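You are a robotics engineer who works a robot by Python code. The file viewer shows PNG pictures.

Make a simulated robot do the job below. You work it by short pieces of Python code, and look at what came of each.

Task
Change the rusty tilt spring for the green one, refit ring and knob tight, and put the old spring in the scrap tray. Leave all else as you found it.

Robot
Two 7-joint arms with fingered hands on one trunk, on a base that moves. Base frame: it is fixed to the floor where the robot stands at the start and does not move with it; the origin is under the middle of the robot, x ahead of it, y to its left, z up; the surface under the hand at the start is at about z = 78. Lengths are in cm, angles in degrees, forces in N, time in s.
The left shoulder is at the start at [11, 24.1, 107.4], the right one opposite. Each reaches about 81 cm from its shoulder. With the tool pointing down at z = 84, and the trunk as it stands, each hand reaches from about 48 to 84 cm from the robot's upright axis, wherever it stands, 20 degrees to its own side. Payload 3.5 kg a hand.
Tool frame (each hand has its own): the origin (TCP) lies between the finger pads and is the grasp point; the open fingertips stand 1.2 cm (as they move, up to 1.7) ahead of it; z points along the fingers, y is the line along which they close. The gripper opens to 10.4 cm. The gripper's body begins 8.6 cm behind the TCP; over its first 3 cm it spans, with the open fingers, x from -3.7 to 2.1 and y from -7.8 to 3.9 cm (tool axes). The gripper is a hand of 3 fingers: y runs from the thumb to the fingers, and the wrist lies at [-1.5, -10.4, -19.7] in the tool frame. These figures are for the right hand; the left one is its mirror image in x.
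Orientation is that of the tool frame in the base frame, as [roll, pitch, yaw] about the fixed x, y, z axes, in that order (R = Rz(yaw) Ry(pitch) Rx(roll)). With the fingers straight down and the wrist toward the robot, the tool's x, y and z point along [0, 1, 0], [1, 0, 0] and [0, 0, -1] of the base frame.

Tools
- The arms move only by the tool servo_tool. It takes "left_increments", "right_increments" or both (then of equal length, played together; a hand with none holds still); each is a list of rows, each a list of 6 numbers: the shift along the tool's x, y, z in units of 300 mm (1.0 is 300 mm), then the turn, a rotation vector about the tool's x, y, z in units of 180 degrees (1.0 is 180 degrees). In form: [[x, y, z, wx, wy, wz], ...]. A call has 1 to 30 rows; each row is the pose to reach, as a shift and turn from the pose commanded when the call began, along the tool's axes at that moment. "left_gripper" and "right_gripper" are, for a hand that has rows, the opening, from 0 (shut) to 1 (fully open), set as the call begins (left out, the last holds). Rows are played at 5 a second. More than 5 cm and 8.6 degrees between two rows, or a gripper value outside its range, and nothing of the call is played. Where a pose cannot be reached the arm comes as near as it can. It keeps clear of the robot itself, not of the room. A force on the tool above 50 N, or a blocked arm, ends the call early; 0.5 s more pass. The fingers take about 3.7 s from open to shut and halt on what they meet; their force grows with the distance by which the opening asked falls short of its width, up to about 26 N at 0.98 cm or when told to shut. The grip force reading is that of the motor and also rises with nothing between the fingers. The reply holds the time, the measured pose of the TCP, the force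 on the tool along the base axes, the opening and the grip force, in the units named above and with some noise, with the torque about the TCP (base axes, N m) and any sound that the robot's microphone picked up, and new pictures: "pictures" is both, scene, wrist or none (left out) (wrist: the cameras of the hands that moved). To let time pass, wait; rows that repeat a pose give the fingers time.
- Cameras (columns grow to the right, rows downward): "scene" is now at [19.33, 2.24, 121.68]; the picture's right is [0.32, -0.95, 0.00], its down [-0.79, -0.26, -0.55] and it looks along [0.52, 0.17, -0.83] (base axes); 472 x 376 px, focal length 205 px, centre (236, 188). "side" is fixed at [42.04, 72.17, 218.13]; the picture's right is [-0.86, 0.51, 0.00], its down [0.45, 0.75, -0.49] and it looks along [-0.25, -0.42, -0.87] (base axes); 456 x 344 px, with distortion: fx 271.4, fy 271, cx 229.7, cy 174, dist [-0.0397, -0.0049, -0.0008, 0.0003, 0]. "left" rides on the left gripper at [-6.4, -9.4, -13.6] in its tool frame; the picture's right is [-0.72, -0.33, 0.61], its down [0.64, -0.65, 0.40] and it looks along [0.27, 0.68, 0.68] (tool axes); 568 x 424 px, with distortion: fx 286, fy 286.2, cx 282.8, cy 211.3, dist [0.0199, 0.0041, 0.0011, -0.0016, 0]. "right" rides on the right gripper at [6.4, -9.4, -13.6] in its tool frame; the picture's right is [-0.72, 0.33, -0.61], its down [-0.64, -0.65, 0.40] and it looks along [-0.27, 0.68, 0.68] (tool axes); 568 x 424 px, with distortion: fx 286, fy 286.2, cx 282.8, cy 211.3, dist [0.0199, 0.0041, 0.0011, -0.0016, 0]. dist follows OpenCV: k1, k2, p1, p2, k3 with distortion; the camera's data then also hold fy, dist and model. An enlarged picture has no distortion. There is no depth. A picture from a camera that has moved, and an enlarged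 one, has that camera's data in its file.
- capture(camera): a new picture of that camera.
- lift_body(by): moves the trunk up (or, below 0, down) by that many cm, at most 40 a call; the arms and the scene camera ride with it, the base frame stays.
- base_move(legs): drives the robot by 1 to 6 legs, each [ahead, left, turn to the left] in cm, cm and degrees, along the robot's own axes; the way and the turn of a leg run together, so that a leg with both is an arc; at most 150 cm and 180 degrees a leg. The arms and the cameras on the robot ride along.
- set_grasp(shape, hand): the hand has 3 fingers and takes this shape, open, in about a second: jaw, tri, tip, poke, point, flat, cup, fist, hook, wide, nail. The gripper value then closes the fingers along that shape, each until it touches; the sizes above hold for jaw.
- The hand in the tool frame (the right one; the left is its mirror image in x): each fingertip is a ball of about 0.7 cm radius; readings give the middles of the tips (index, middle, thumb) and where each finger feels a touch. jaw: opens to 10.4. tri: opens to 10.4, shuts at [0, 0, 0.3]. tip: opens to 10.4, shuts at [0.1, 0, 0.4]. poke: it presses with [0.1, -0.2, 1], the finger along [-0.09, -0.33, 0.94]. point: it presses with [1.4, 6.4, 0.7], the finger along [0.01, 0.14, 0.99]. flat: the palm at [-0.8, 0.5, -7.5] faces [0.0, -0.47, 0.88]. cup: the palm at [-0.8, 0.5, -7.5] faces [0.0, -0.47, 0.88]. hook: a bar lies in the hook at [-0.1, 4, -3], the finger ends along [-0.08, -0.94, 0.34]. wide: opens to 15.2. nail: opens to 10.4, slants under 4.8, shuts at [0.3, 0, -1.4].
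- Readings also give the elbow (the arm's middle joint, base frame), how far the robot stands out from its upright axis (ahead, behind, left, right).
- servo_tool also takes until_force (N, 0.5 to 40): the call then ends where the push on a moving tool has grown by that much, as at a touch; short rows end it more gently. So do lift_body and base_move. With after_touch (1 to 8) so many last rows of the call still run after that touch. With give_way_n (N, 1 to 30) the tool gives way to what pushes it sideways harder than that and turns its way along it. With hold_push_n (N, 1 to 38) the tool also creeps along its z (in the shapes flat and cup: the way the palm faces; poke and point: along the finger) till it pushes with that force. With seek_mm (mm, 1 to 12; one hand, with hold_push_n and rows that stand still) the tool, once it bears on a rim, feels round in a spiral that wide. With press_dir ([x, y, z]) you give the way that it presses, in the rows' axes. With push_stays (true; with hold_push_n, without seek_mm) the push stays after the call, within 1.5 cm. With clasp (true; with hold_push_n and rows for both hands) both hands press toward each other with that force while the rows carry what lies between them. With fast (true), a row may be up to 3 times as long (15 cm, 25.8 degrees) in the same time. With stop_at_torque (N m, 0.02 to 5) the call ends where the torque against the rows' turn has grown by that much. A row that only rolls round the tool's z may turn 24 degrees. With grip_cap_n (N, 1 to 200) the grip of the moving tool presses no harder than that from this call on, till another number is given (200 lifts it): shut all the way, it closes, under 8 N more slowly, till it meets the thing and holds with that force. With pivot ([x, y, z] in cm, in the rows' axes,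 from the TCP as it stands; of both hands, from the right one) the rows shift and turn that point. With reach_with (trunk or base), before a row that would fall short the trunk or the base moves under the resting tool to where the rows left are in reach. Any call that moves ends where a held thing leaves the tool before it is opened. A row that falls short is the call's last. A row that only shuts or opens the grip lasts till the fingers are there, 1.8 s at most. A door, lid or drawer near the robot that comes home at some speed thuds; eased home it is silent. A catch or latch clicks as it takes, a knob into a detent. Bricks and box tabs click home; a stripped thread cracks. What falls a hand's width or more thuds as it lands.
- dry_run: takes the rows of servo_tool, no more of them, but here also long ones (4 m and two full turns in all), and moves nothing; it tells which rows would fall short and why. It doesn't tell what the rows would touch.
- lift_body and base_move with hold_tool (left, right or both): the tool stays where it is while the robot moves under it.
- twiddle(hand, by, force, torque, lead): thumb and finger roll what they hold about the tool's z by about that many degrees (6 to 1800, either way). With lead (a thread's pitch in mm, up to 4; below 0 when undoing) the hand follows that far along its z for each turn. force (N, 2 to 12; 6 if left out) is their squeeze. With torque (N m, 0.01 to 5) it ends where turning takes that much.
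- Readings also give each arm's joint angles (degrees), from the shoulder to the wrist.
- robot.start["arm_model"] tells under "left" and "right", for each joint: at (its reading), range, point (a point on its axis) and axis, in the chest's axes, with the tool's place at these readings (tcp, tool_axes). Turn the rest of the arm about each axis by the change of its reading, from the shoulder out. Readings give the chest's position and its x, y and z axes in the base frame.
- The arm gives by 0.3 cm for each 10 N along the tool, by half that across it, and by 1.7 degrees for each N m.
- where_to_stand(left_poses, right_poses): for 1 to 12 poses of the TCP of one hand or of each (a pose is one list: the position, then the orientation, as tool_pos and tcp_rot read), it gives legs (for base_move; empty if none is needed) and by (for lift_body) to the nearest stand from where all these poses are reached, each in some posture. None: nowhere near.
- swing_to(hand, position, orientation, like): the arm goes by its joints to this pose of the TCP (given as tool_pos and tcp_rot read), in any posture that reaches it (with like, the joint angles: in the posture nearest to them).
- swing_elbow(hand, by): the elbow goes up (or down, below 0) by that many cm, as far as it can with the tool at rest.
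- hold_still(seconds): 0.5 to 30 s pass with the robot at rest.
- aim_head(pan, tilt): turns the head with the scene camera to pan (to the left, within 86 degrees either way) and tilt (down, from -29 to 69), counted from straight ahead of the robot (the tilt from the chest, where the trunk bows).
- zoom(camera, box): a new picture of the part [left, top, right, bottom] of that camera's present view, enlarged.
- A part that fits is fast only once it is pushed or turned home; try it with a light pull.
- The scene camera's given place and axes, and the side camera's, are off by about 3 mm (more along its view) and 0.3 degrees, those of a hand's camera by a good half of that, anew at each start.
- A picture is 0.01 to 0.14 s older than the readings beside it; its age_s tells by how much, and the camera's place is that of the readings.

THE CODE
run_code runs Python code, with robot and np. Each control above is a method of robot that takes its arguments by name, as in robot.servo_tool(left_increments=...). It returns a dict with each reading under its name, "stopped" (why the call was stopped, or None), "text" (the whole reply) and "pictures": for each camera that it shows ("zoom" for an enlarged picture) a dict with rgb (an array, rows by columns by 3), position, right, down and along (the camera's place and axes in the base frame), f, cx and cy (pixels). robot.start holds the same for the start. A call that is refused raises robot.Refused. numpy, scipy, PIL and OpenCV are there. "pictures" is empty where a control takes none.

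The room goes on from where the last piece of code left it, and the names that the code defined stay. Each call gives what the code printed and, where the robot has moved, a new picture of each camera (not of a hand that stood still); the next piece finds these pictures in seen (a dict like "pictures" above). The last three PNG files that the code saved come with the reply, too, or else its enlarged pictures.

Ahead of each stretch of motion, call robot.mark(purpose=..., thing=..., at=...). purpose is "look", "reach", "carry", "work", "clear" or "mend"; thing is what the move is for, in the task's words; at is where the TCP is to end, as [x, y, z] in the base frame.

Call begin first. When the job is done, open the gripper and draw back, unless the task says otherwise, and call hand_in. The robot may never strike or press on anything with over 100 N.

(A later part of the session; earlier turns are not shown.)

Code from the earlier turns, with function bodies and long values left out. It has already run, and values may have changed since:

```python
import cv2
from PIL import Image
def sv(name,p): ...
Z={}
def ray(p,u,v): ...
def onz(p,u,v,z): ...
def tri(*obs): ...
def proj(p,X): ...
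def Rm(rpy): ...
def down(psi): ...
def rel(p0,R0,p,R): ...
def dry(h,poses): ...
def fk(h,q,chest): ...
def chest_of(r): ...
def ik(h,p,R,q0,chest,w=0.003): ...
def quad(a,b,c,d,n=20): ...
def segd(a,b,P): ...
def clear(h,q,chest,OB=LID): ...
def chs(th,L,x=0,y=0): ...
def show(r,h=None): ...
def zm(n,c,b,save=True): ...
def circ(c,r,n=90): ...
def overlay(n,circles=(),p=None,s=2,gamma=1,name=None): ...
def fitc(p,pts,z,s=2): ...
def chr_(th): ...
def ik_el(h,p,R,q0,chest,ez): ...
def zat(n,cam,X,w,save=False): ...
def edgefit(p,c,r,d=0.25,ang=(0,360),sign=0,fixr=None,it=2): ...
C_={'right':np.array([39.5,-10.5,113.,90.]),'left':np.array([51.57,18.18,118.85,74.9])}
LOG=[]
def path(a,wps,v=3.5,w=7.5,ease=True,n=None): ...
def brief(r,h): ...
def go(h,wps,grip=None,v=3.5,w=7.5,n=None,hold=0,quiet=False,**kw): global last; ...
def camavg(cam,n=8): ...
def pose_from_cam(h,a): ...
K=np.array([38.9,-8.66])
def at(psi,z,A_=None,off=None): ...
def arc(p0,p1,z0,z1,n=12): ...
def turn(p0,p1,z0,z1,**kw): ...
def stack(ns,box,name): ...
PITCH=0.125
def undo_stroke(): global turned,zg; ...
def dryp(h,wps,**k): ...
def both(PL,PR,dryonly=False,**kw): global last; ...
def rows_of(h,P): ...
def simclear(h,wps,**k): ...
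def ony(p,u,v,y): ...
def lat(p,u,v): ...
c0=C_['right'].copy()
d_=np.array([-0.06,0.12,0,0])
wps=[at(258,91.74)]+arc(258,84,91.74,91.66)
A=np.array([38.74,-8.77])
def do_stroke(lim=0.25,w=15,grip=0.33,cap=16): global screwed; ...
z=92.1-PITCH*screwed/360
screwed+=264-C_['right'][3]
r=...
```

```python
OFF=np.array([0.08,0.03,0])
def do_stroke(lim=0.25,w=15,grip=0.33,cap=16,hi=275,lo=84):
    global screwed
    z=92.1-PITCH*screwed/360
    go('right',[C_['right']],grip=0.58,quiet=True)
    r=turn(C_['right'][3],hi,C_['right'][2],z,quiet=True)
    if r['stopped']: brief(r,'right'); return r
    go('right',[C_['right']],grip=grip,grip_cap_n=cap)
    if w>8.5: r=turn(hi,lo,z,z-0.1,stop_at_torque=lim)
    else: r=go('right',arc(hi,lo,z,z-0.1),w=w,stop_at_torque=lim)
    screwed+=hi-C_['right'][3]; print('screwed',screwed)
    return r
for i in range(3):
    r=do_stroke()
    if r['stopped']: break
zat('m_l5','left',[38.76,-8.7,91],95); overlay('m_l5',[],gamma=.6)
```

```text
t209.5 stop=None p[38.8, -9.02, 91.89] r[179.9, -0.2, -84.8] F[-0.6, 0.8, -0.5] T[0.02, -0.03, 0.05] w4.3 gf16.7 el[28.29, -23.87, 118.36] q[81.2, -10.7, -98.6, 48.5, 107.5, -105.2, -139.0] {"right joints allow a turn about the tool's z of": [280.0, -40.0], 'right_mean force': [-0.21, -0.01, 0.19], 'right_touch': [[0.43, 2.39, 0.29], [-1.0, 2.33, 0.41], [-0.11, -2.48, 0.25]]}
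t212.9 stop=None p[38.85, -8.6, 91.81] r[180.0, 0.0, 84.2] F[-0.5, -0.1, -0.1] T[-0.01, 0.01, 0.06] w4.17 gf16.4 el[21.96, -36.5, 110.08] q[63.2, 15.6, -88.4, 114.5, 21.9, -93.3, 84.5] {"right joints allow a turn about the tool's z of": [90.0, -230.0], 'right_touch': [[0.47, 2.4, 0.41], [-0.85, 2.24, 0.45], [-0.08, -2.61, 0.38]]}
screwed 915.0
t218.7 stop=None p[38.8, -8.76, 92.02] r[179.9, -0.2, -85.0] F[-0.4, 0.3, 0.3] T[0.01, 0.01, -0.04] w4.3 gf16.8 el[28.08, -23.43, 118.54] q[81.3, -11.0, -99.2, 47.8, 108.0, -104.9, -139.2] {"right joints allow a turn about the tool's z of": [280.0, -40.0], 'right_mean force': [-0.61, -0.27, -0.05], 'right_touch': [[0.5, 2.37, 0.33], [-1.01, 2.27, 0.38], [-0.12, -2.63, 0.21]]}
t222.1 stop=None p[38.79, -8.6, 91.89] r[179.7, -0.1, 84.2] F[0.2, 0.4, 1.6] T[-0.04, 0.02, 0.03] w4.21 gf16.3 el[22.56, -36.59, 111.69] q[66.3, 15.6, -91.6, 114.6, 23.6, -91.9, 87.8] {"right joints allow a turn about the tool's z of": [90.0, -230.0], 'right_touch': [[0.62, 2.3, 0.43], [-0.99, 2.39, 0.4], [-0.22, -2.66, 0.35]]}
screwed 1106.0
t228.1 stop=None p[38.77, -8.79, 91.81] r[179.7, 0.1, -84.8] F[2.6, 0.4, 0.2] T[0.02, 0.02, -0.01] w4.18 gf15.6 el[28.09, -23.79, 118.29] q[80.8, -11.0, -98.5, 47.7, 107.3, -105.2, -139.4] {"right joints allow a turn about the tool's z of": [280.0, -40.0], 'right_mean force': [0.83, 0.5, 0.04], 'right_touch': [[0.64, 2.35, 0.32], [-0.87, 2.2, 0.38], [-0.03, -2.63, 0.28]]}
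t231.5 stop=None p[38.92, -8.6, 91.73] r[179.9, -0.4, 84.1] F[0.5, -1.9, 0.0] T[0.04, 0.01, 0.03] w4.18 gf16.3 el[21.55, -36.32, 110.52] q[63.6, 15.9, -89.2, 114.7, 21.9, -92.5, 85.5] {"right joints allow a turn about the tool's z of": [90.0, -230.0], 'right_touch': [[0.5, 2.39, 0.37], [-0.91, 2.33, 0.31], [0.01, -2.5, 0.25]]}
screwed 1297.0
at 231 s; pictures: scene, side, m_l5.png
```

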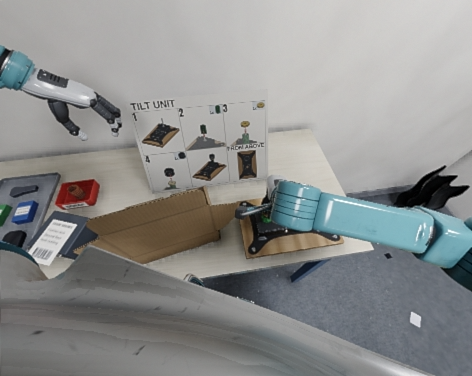

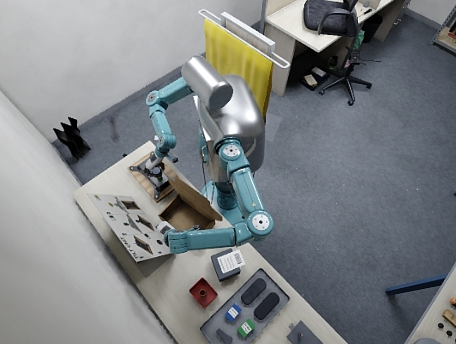

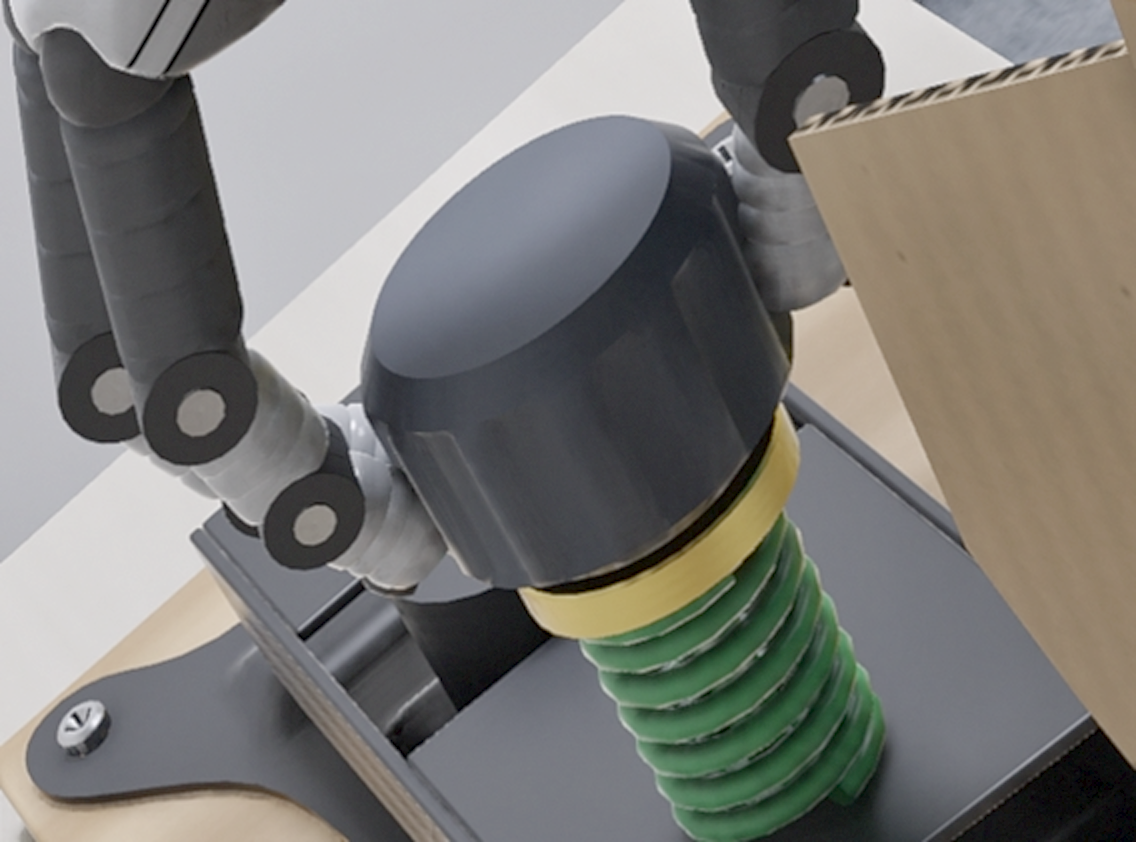

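```python
zat('m_r5','right',[*K,91],220); overlay('m_r5',[],gamma=.7)
r=do_stroke(lim=0.25,w=7,grip=0.25,cap=200)
zat('m_l6','left',[38.76,-8.7,91],95); overlay('m_l6',[],gamma=.6)
zat('m_r6','right',[*K,91],220); overlay('m_r6',[],gamma=.7)
```

```text
t237.6 stop=None p[38.76, -9.03, 91.67] r[179.9, -0.3, -84.7] F[0.2, -1.6, 0.4] T[-0.01, -0.02, 0.04] w3.88 gf25.7 el[28.38, -23.4, 118.57] q[81.4, -11.3, -100.0, 47.3, 108.3, -104.6, -139.8] {"right joints allow a turn about the tool's z of": [280.0, -40.0], 'right_mean force': [-0.36, -0.15, 0.32], 'right_touch': [[0.5, 2.37, 0.36], [-1.0, 2.39, 0.34], [0.05, -2.48, 0.25]]}
t243.5 stop=None p[38.7, -8.52, 91.63] r[179.8, -0.3, 84.2] F[1.8, 2.6, 0.4] T[0.0, -0.06, 0.11] w3.76 gf26.3 el[22.2, -36.71, 110.95] q[65.6, 15.9, -91.3, 114.6, 23.2, -91.7, 87.4] {"right joints allow a turn about the tool's z of": [90.0, -230.0], 'right_touch': [[0.46, 2.45, 0.36], [-0.93, 2.33, 0.36], [0.02, -2.51, 0.29]]}
screwed 1488.0
at 243 s; pictures: scene, right, side, m_r5.png, m_l6.png, m_r6.png
```

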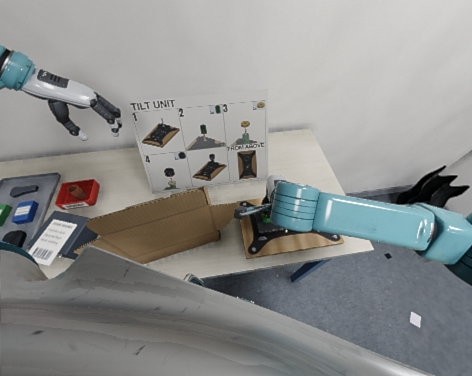

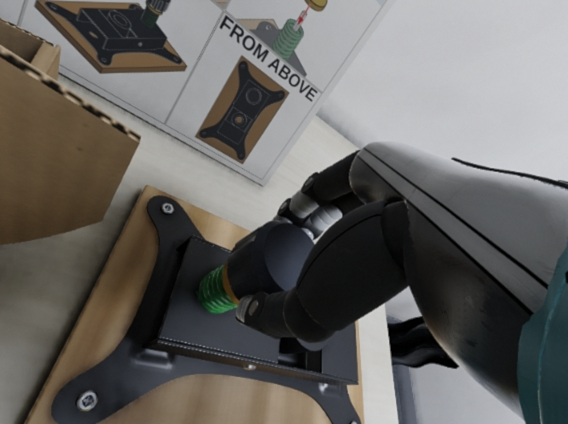

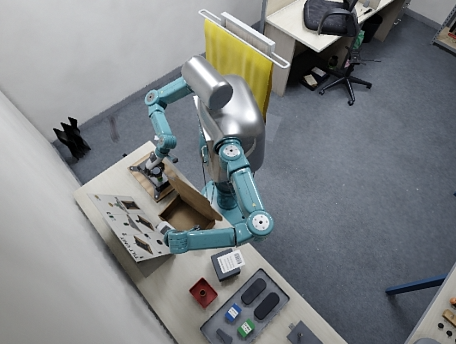

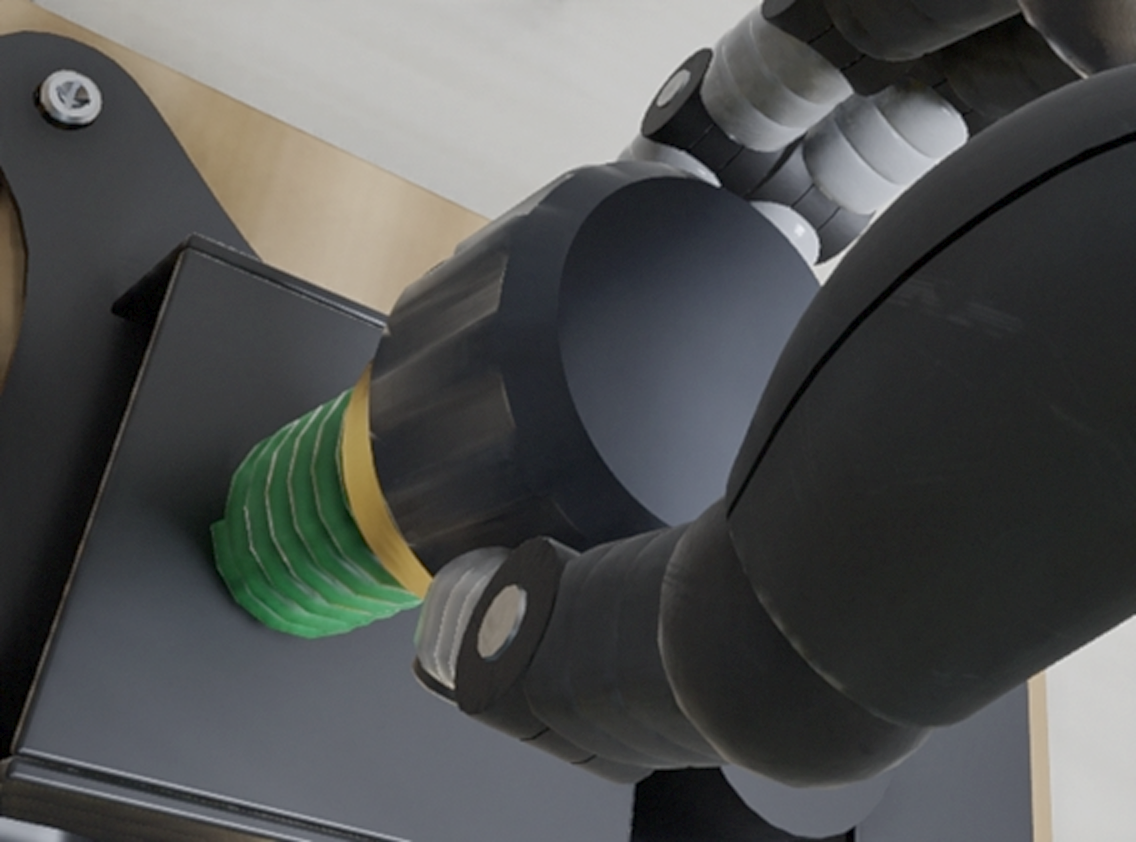

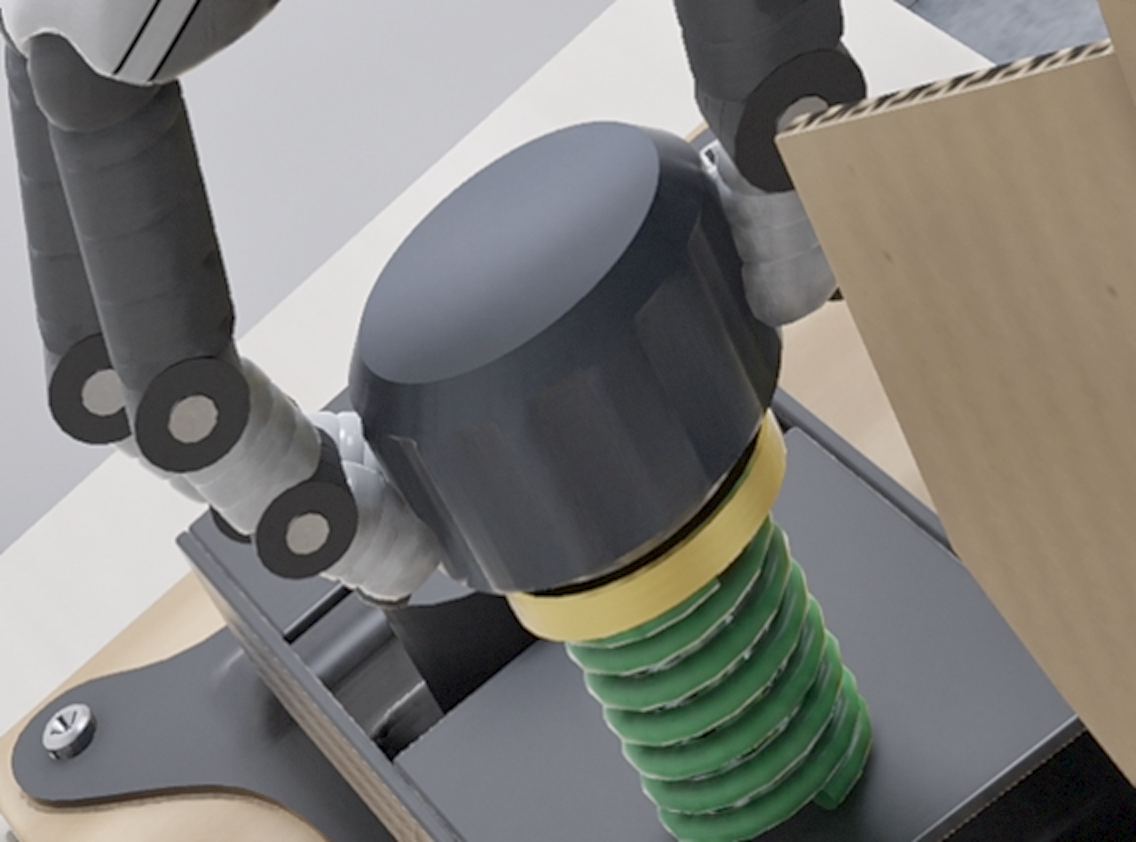

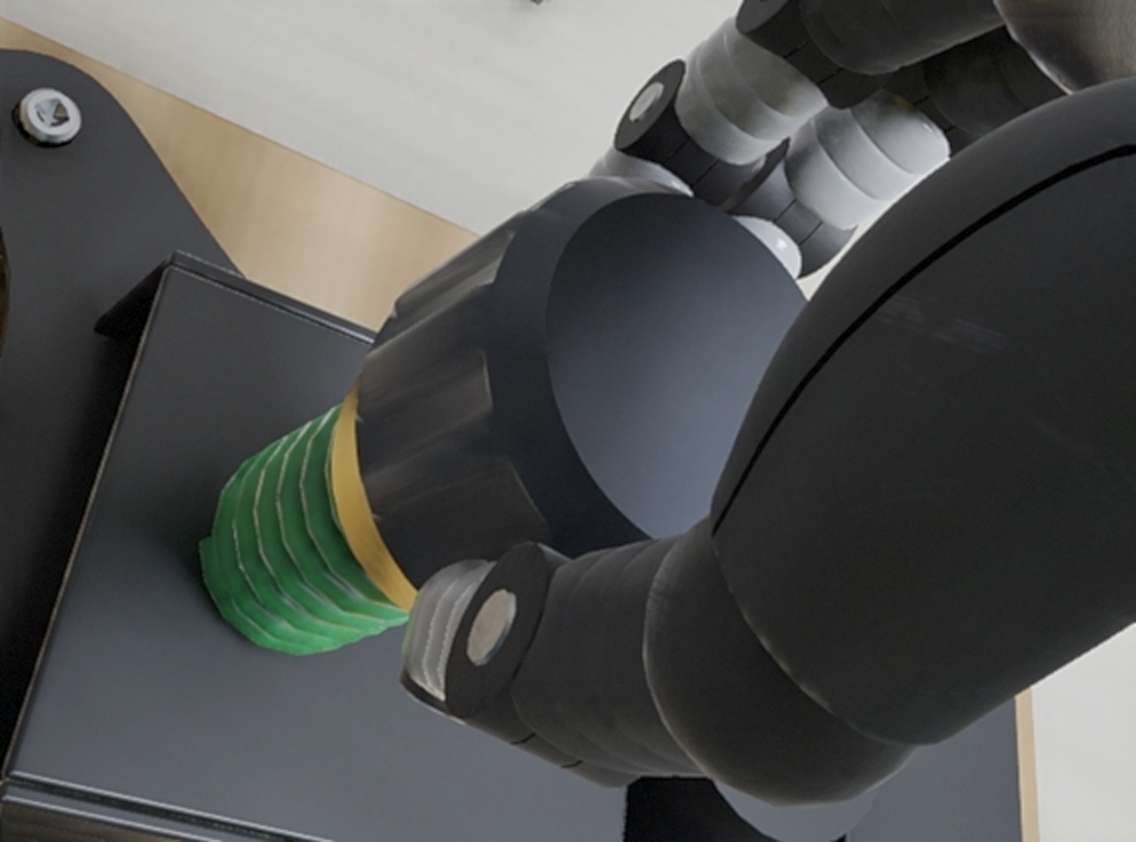

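```python
OFF=np.array([0.12,0.08,0])
r=do_stroke(lim=0.3,w=4.2,grip=0.25,cap=200,hi=204)
zat('m_l7','left',[38.76,-8.7,91],95); overlay('m_l7',[],gamma=.6)
zat('m_r7','right',[*K,91],220); overlay('m_r7',[],gamma=.7); print(r['text'])
```

```text
t248.8 stop=None p[38.61, -8.64, 91.62] r[-179.9, -0.2, -156.0] F[0.7, -1.5, 0.5] T[0.0, -0.01, -0.03] w3.94 gf25.9 el[25.01, -37.1, 117.92] q[80.4, 15.2, -96.5, 79.6, 114.3, -63.6, -75.1] {"right joints allow a turn about the tool's z of": [40.0, -120.0], 'right_mean force': [0.32, -0.65, -0.25], 'right_touch': [[0.53, 2.3, 0.4], [-0.84, 2.35, 0.44], [-0.02, -2.55, 0.3]]}
t252.0 stop=stopped in row 9 (right hand): the torque grew by the amount asked; the commanded pose is now the measured one p[38.55, -8.67, 91.64] r[179.9, 0.1, 173.6] F[-0.3, 0.5, 0.0] T[0.0, -0.02, 0.26] w3.79 gf25.5 el[23.23, -40.64, 119.66] q[83.9, 23.5, -103.2, 96.1, 98.8, -40.9, -35.3] {"right joints allow a turn about the tool's z of": [10.0, -150.0], 'stopped in row 9 (right hand)': 'the torque grew by the amount asked; the commanded pose is now the measured one', 'right_touch': [[0.5, 2.33, 0.44], [-0.86, 2.3, 0.4], [0.06, -2.53, 0.3]]}
screwed 1518.4
time: 252.0
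left_tool_pos: [46.29, 32.3, 107.71]
left_tcp_rot: [179.8, -0.1, 20.1]
left_contact_force: [0.2, -0.2, 0.2]
left_ft_torque: [-0.04, -0.01, 0.02]
left_width: 4.98
left_gripper_force: 0.0
left_shape: jaw
left_fingertips: [[-0.58, 3.19, 0.38], [1.11, 3.32, 0.48], [0.06, -3.33, 0.29]]
left_joint angles: [95.5, 98.4, -87.3, 107.9, 118.5, -67.6, -50.2]
left_elbow: [17.58, 51.74, 125.88]
right_tool_pos: [38.55, -8.67, 91.64]
right_tcp_rot: [179.9, 0.1, 173.6]
right_contact_force: [-0.3, 0.5, 0.0]
right_ft_torque: [0.0, -0.02, 0.26]
right_width: 3.79
right_gripper_force: 25.5
right_shape: jaw
right_fingertips: [[0.67, 2.7, 0.39], [-1.01, 2.67, 0.38], [-0.02, -3.03, 0.28]]
right_touch: [[0.5, 2.33, 0.44], [-0.86, 2.3, 0.4], [0.06, -2.53, 0.3]]
right_joint angles: [83.9, 23.5, -103.2, 96.1, 98.8, -40.9, -35.3]
right_elbow: [23.23, -40.64, 119.66]
right joints allow a turn about the tool's z of: [10.0, -150.0]
trunk travel left (down, up): [-35.4, 40.0]
robot x, y, heading: [0.1, -0.25, -15.0]
stands out: [47.7, 24.0, 60.9, 40.1]
chest position: [3.14, -0.81, 126.06]
chest axes: [[0.9618, -0.2592, -0.088], [0.2602, 0.9655, -0.0001], [0.085, -0.0228, 0.9961]]
head pan, tilt: [18.5, 56.5]
stopped in row 9 (right hand): the torque grew by the amount asked; the commanded pose is now the measured one
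at 252 s; pictures: scene, right, side, m_l7.png, m_r7.png
```

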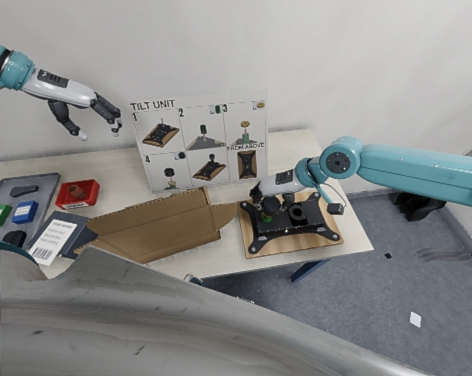

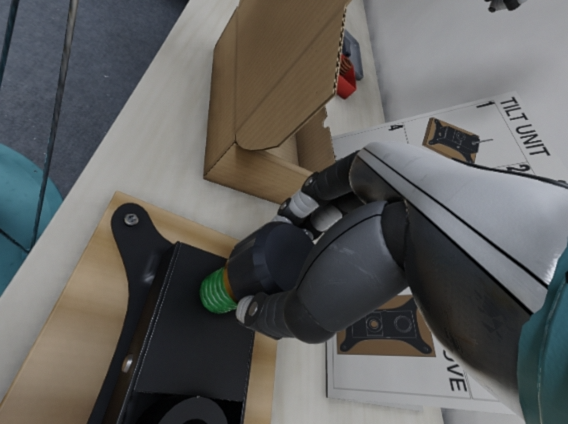

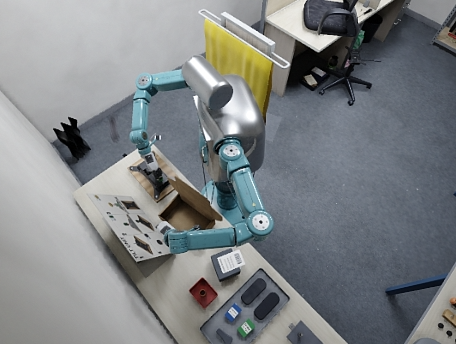

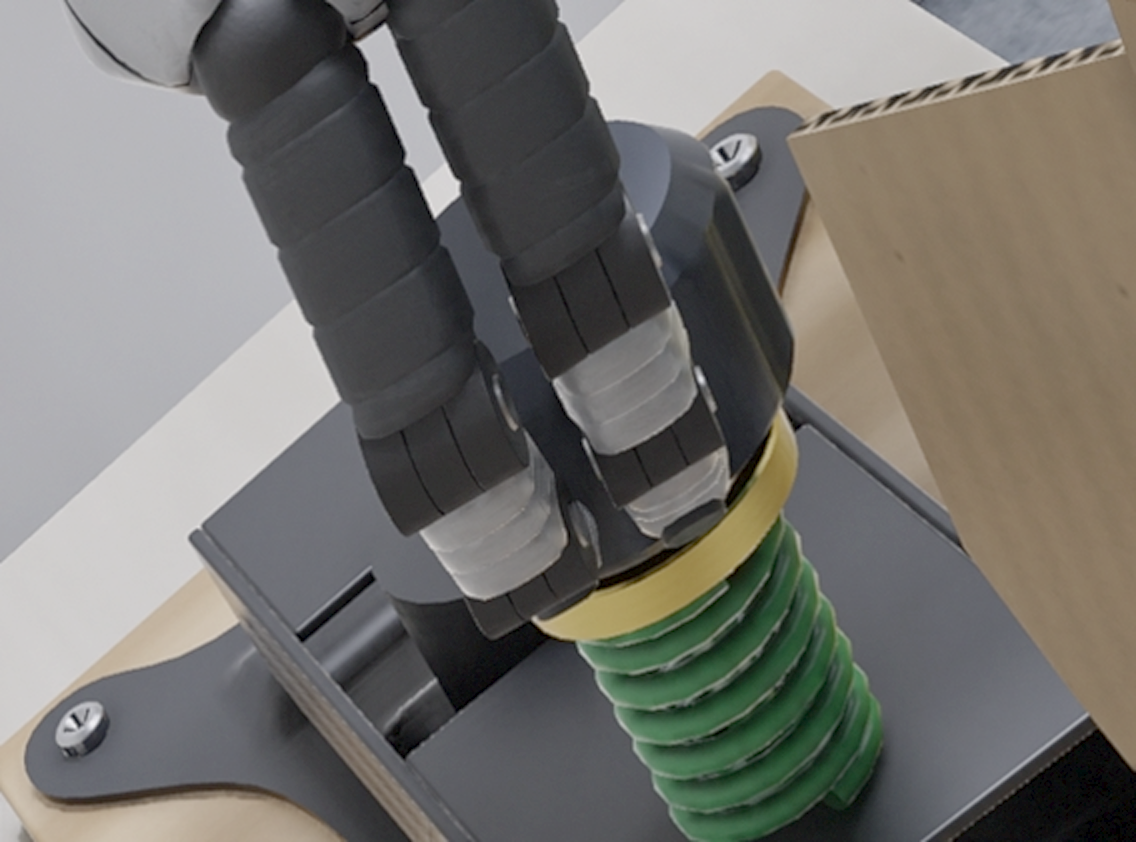

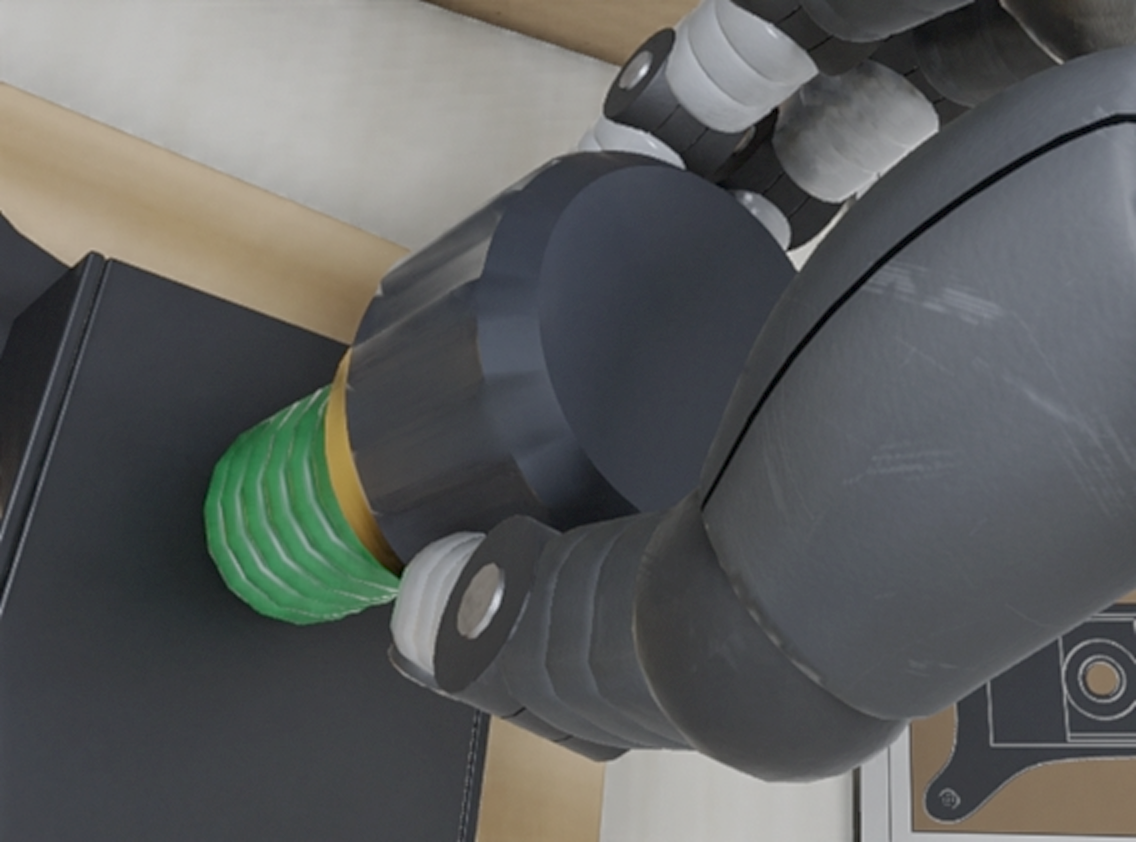

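```python
c0=C_['right'].copy()
r=go('right',arc(c0[3],c0[3]-50,c0[2],c0[2]-0.03),w=2.5,stop_at_torque=0.3); screwed+=c0[3]-C_['right'][3]; print(screwed)
print([l for l in r['text'].split('\n') if 'sound' in l or 'hear' in l])
zat('m_l8','left',[38.76,-8.7,91],95); overlay('m_l8',[],gamma=.6)
zat('m_r8','right',[*K,91],220); overlay('m_r8',[],gamma=.7)
```

```text
t255.5 stop=stopped in row 10 (right hand): the torque grew by the amount asked; the commanded pose is now the measured one p[38.72, -8.68, 91.62] r[179.8, 0.1, 154.3] F[2.0, 0.1, 1.1] T[-0.04, 0.04, 0.51] w3.79 gf25.4 el[22.91, -41.86, 121.02] q[86.3, 25.4, -107.8, 104.8, 72.2, -34.4, 6.1] {"right joints allow a turn about the tool's z of": [160.0, -170.0], 'stopped in row 10 (right hand)': 'the torque grew by the amount asked; the commanded pose is now the measured one', 'right_touch': [[0.66, 2.27, 0.49], [-0.77, 2.3, 0.33], [-0.02, -2.59, 0.36]]}
1537.7
[]
at 256 s; pictures: scene, right, side, m_l8.png, m_r8.png
```

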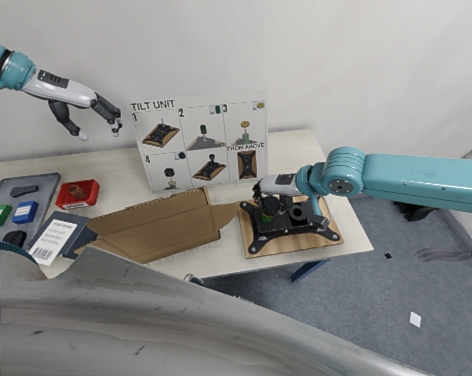

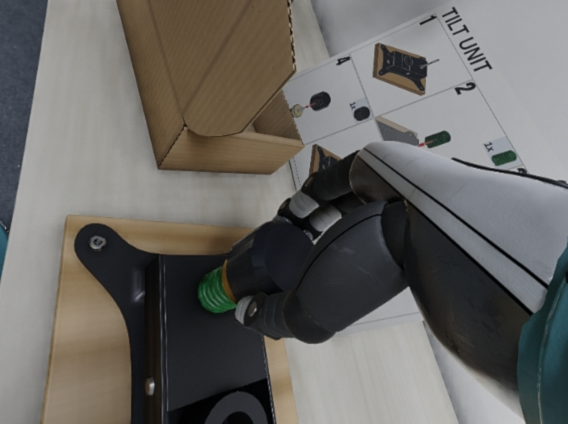

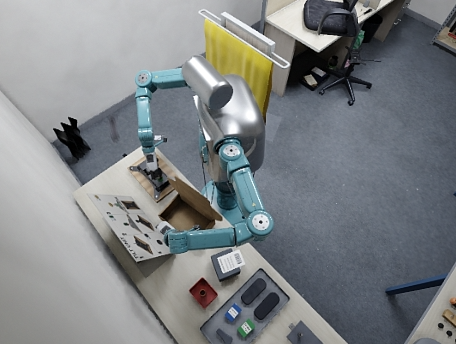

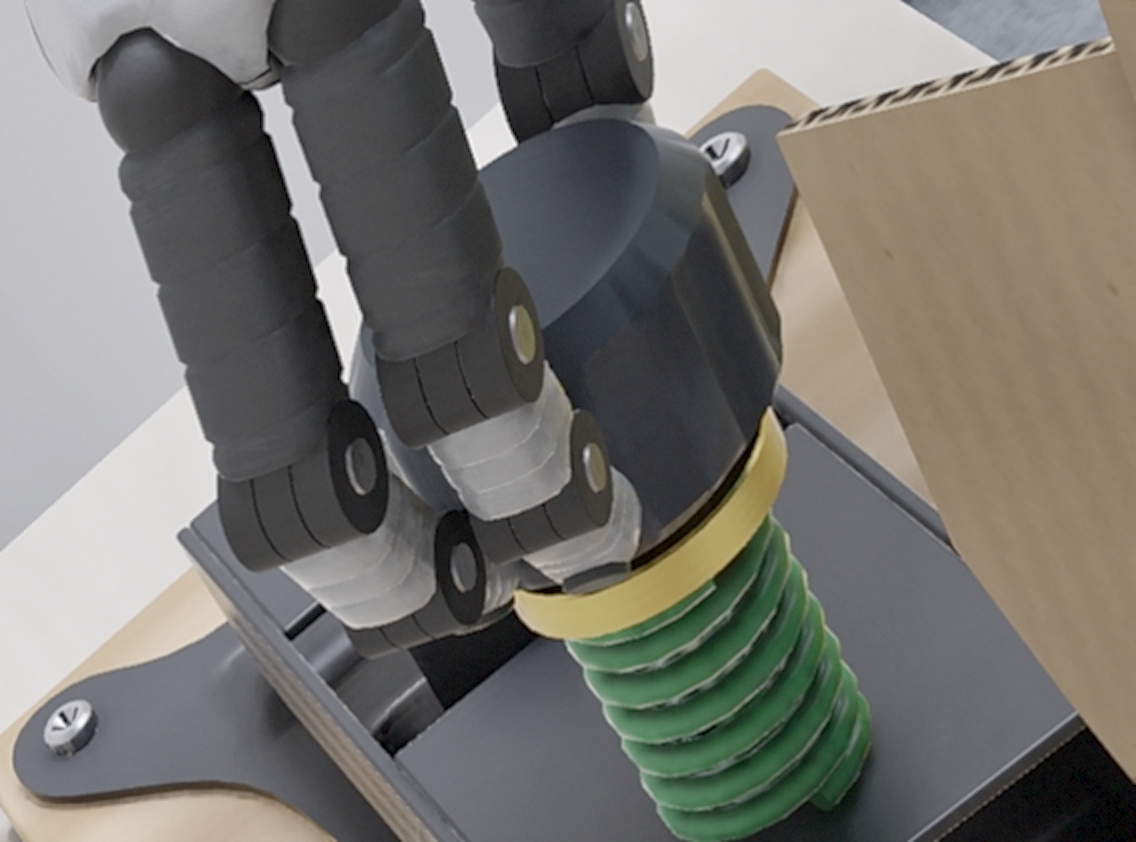

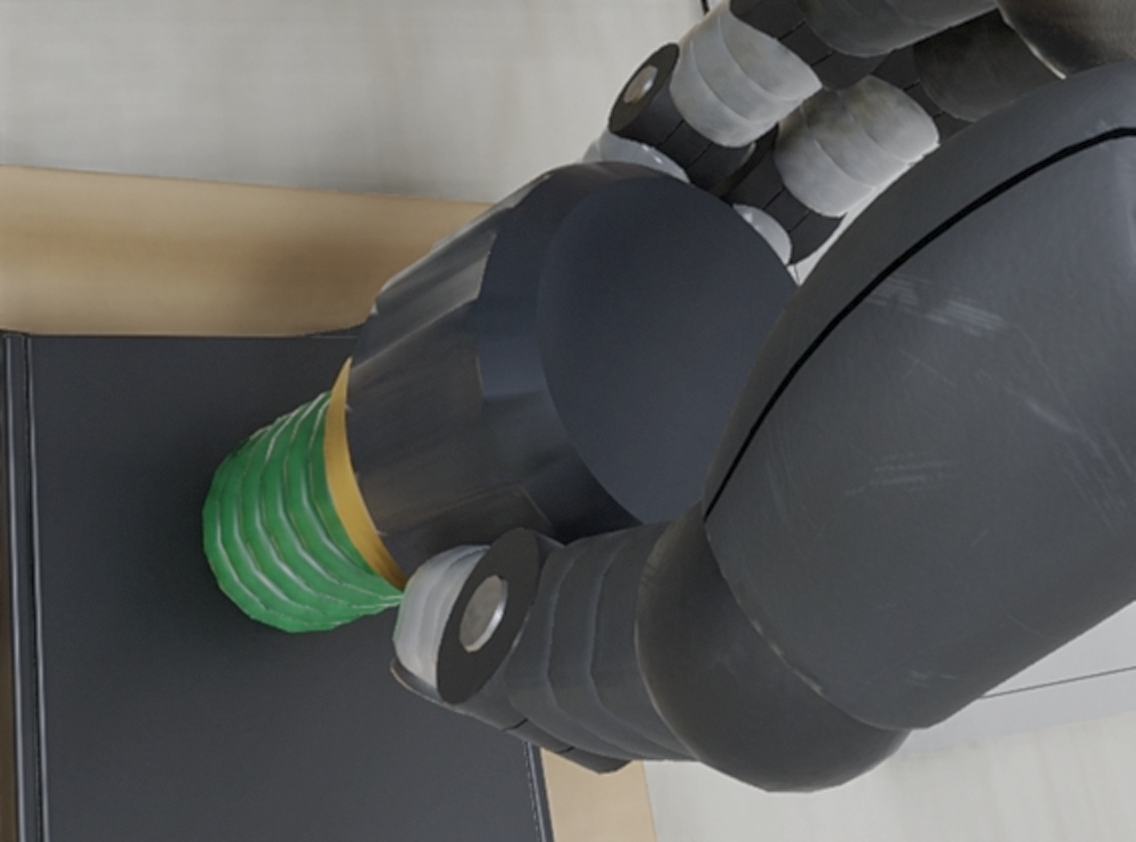

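```python
c0=C_['right'].copy()
robot.mark(purpose='clear',thing='knob',at=[42,-21,106])
go('right',[c0],grip=0.62,quiet=True)
wps=[[*c0[:2],97,c0[3]],[42,-21,106,c0[3]]]
if dryp('right',wps,v=2.5): r=go('right',wps,v=2.5,grip=0.9)
zat('e_l','left',[38.76,-8.7,89],110); overlay('e_l',[],gamma=.7)
p=zat('e_s','scene',[*K,90],80); print('knob top now',edgefit(p,[38.85,-8.6,93.5],2.11,0.15,sign=-1))
zm('e_t','scene',[20,130,180,260],False)
Image.fromarray(np.hstack([cv2.resize(Z[n]['rgb'],None,fx=1.6,fy=1.6) for n in ('e_t','e_s')])).save('e_st.png')
zm('e_d','side',[80,160,240,290],False); zm('e_d2','side',[130,220,290,344],False)
Image.fromarray(np.vstack([np.hstack([Z['sideB']['rgb'],Z['e_d']['rgb']]),np.hstack([Z['sideL']['rgb'],Z['e_d2']['rgb']])])).save('e_cmp.png')
print({k for _,_,x in LOG for k in x if 'sound' in k or 'hear' in k})
```

```text
9 every row is in reach
t259.0 stop=None p[41.86, -21.12, 106.01] r[179.6, 0.1, 153.5] F[0.1, 0.5, 0.4] T[0.0, 0.0, 0.0] w9.54 gf0.0 el[16.57, -49.04, 127.44] q[99.0, 43.7, -95.8, 104.1, 106.2, -51.3, -23.8] {"right joints allow a turn about the tool's z of": [180.0, -150.0]}
knob top now (array([38.89, -8.53, 93.5 ]), 2.044, 0.028)
set()
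at 259 s; pictures: scene, right, side, e_l.png, e_st.png, e_cmp.png
```

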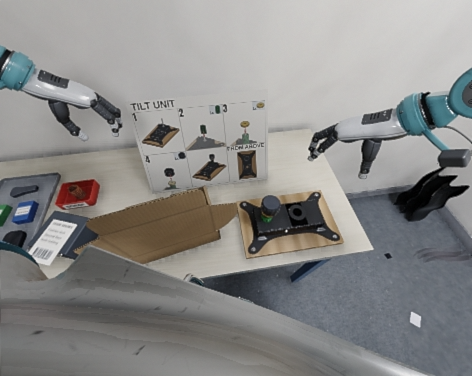

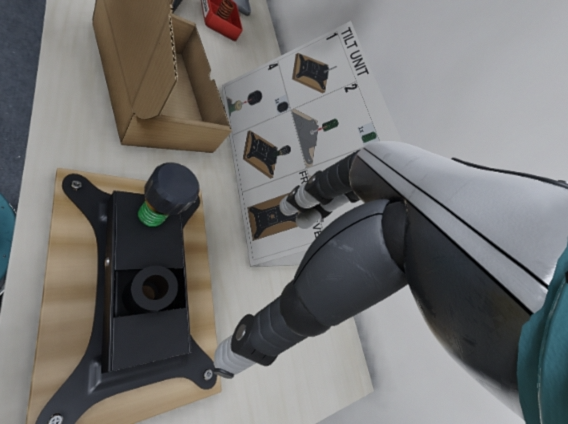

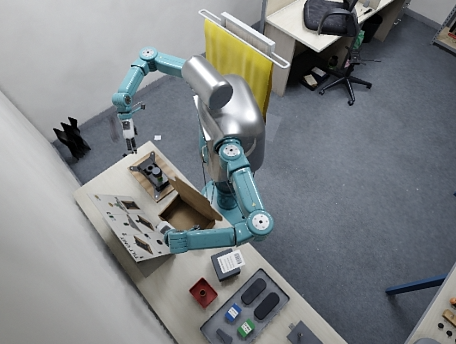

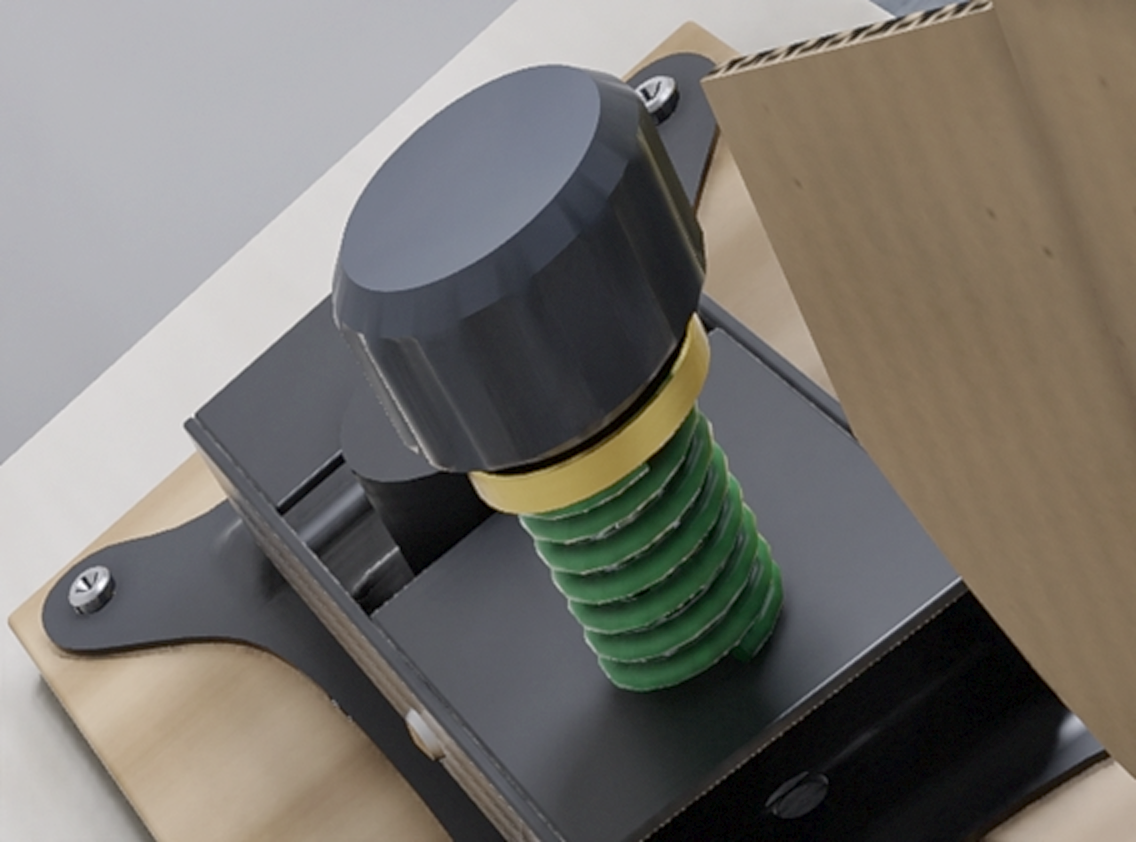

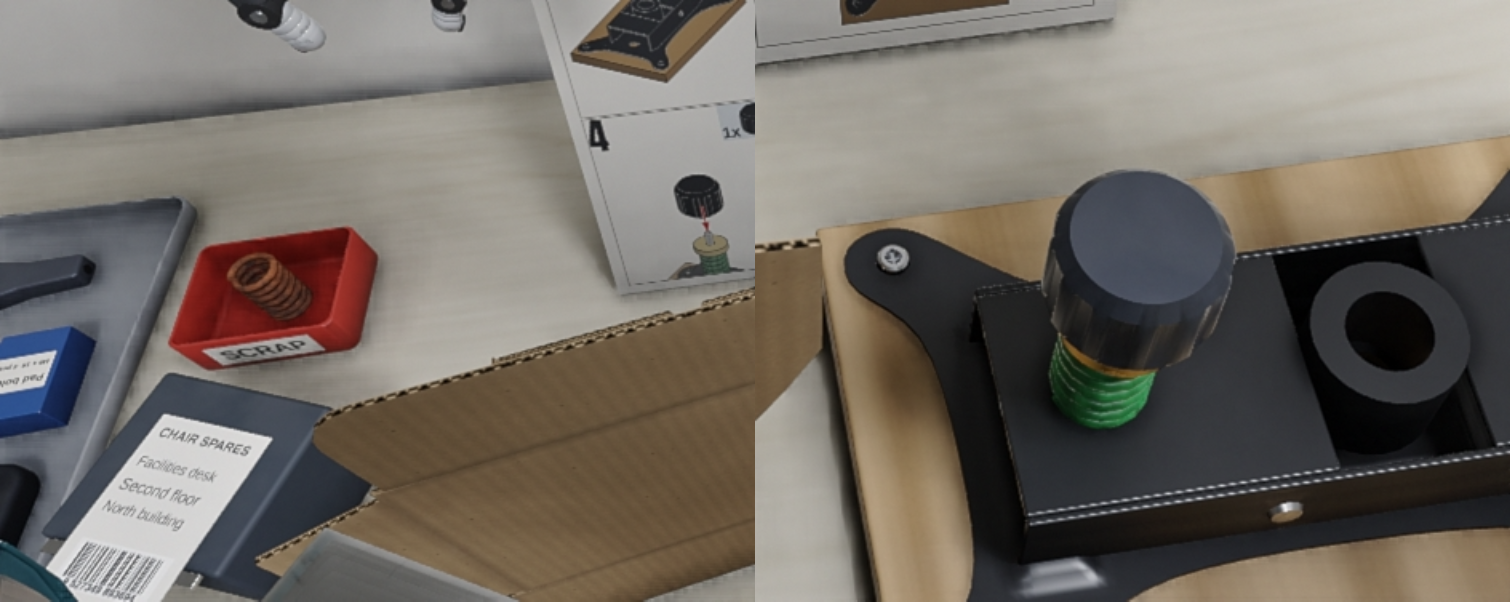

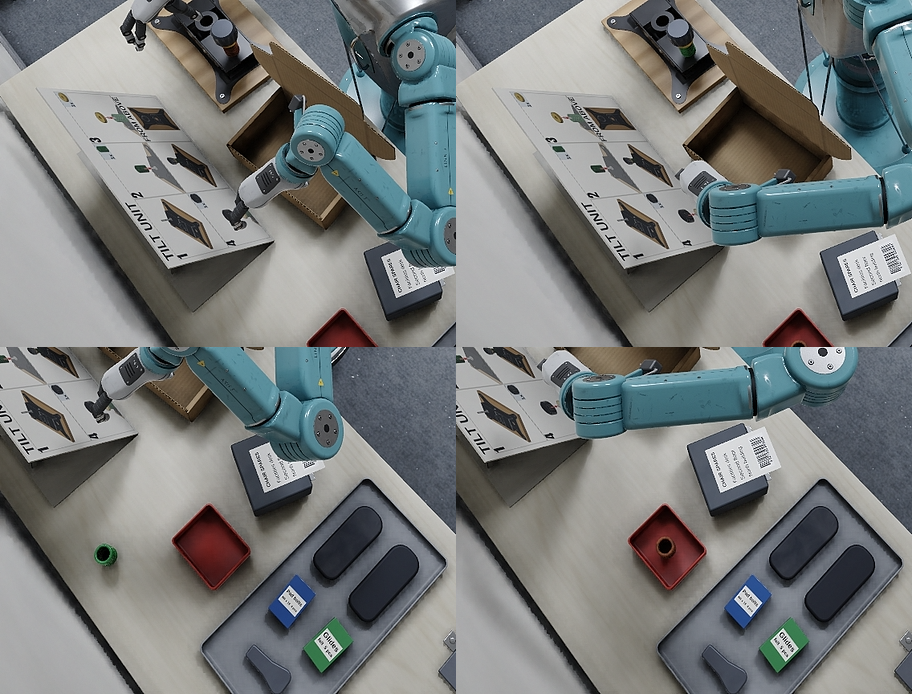

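Request:
hand_in()

```text
Handed in.
```

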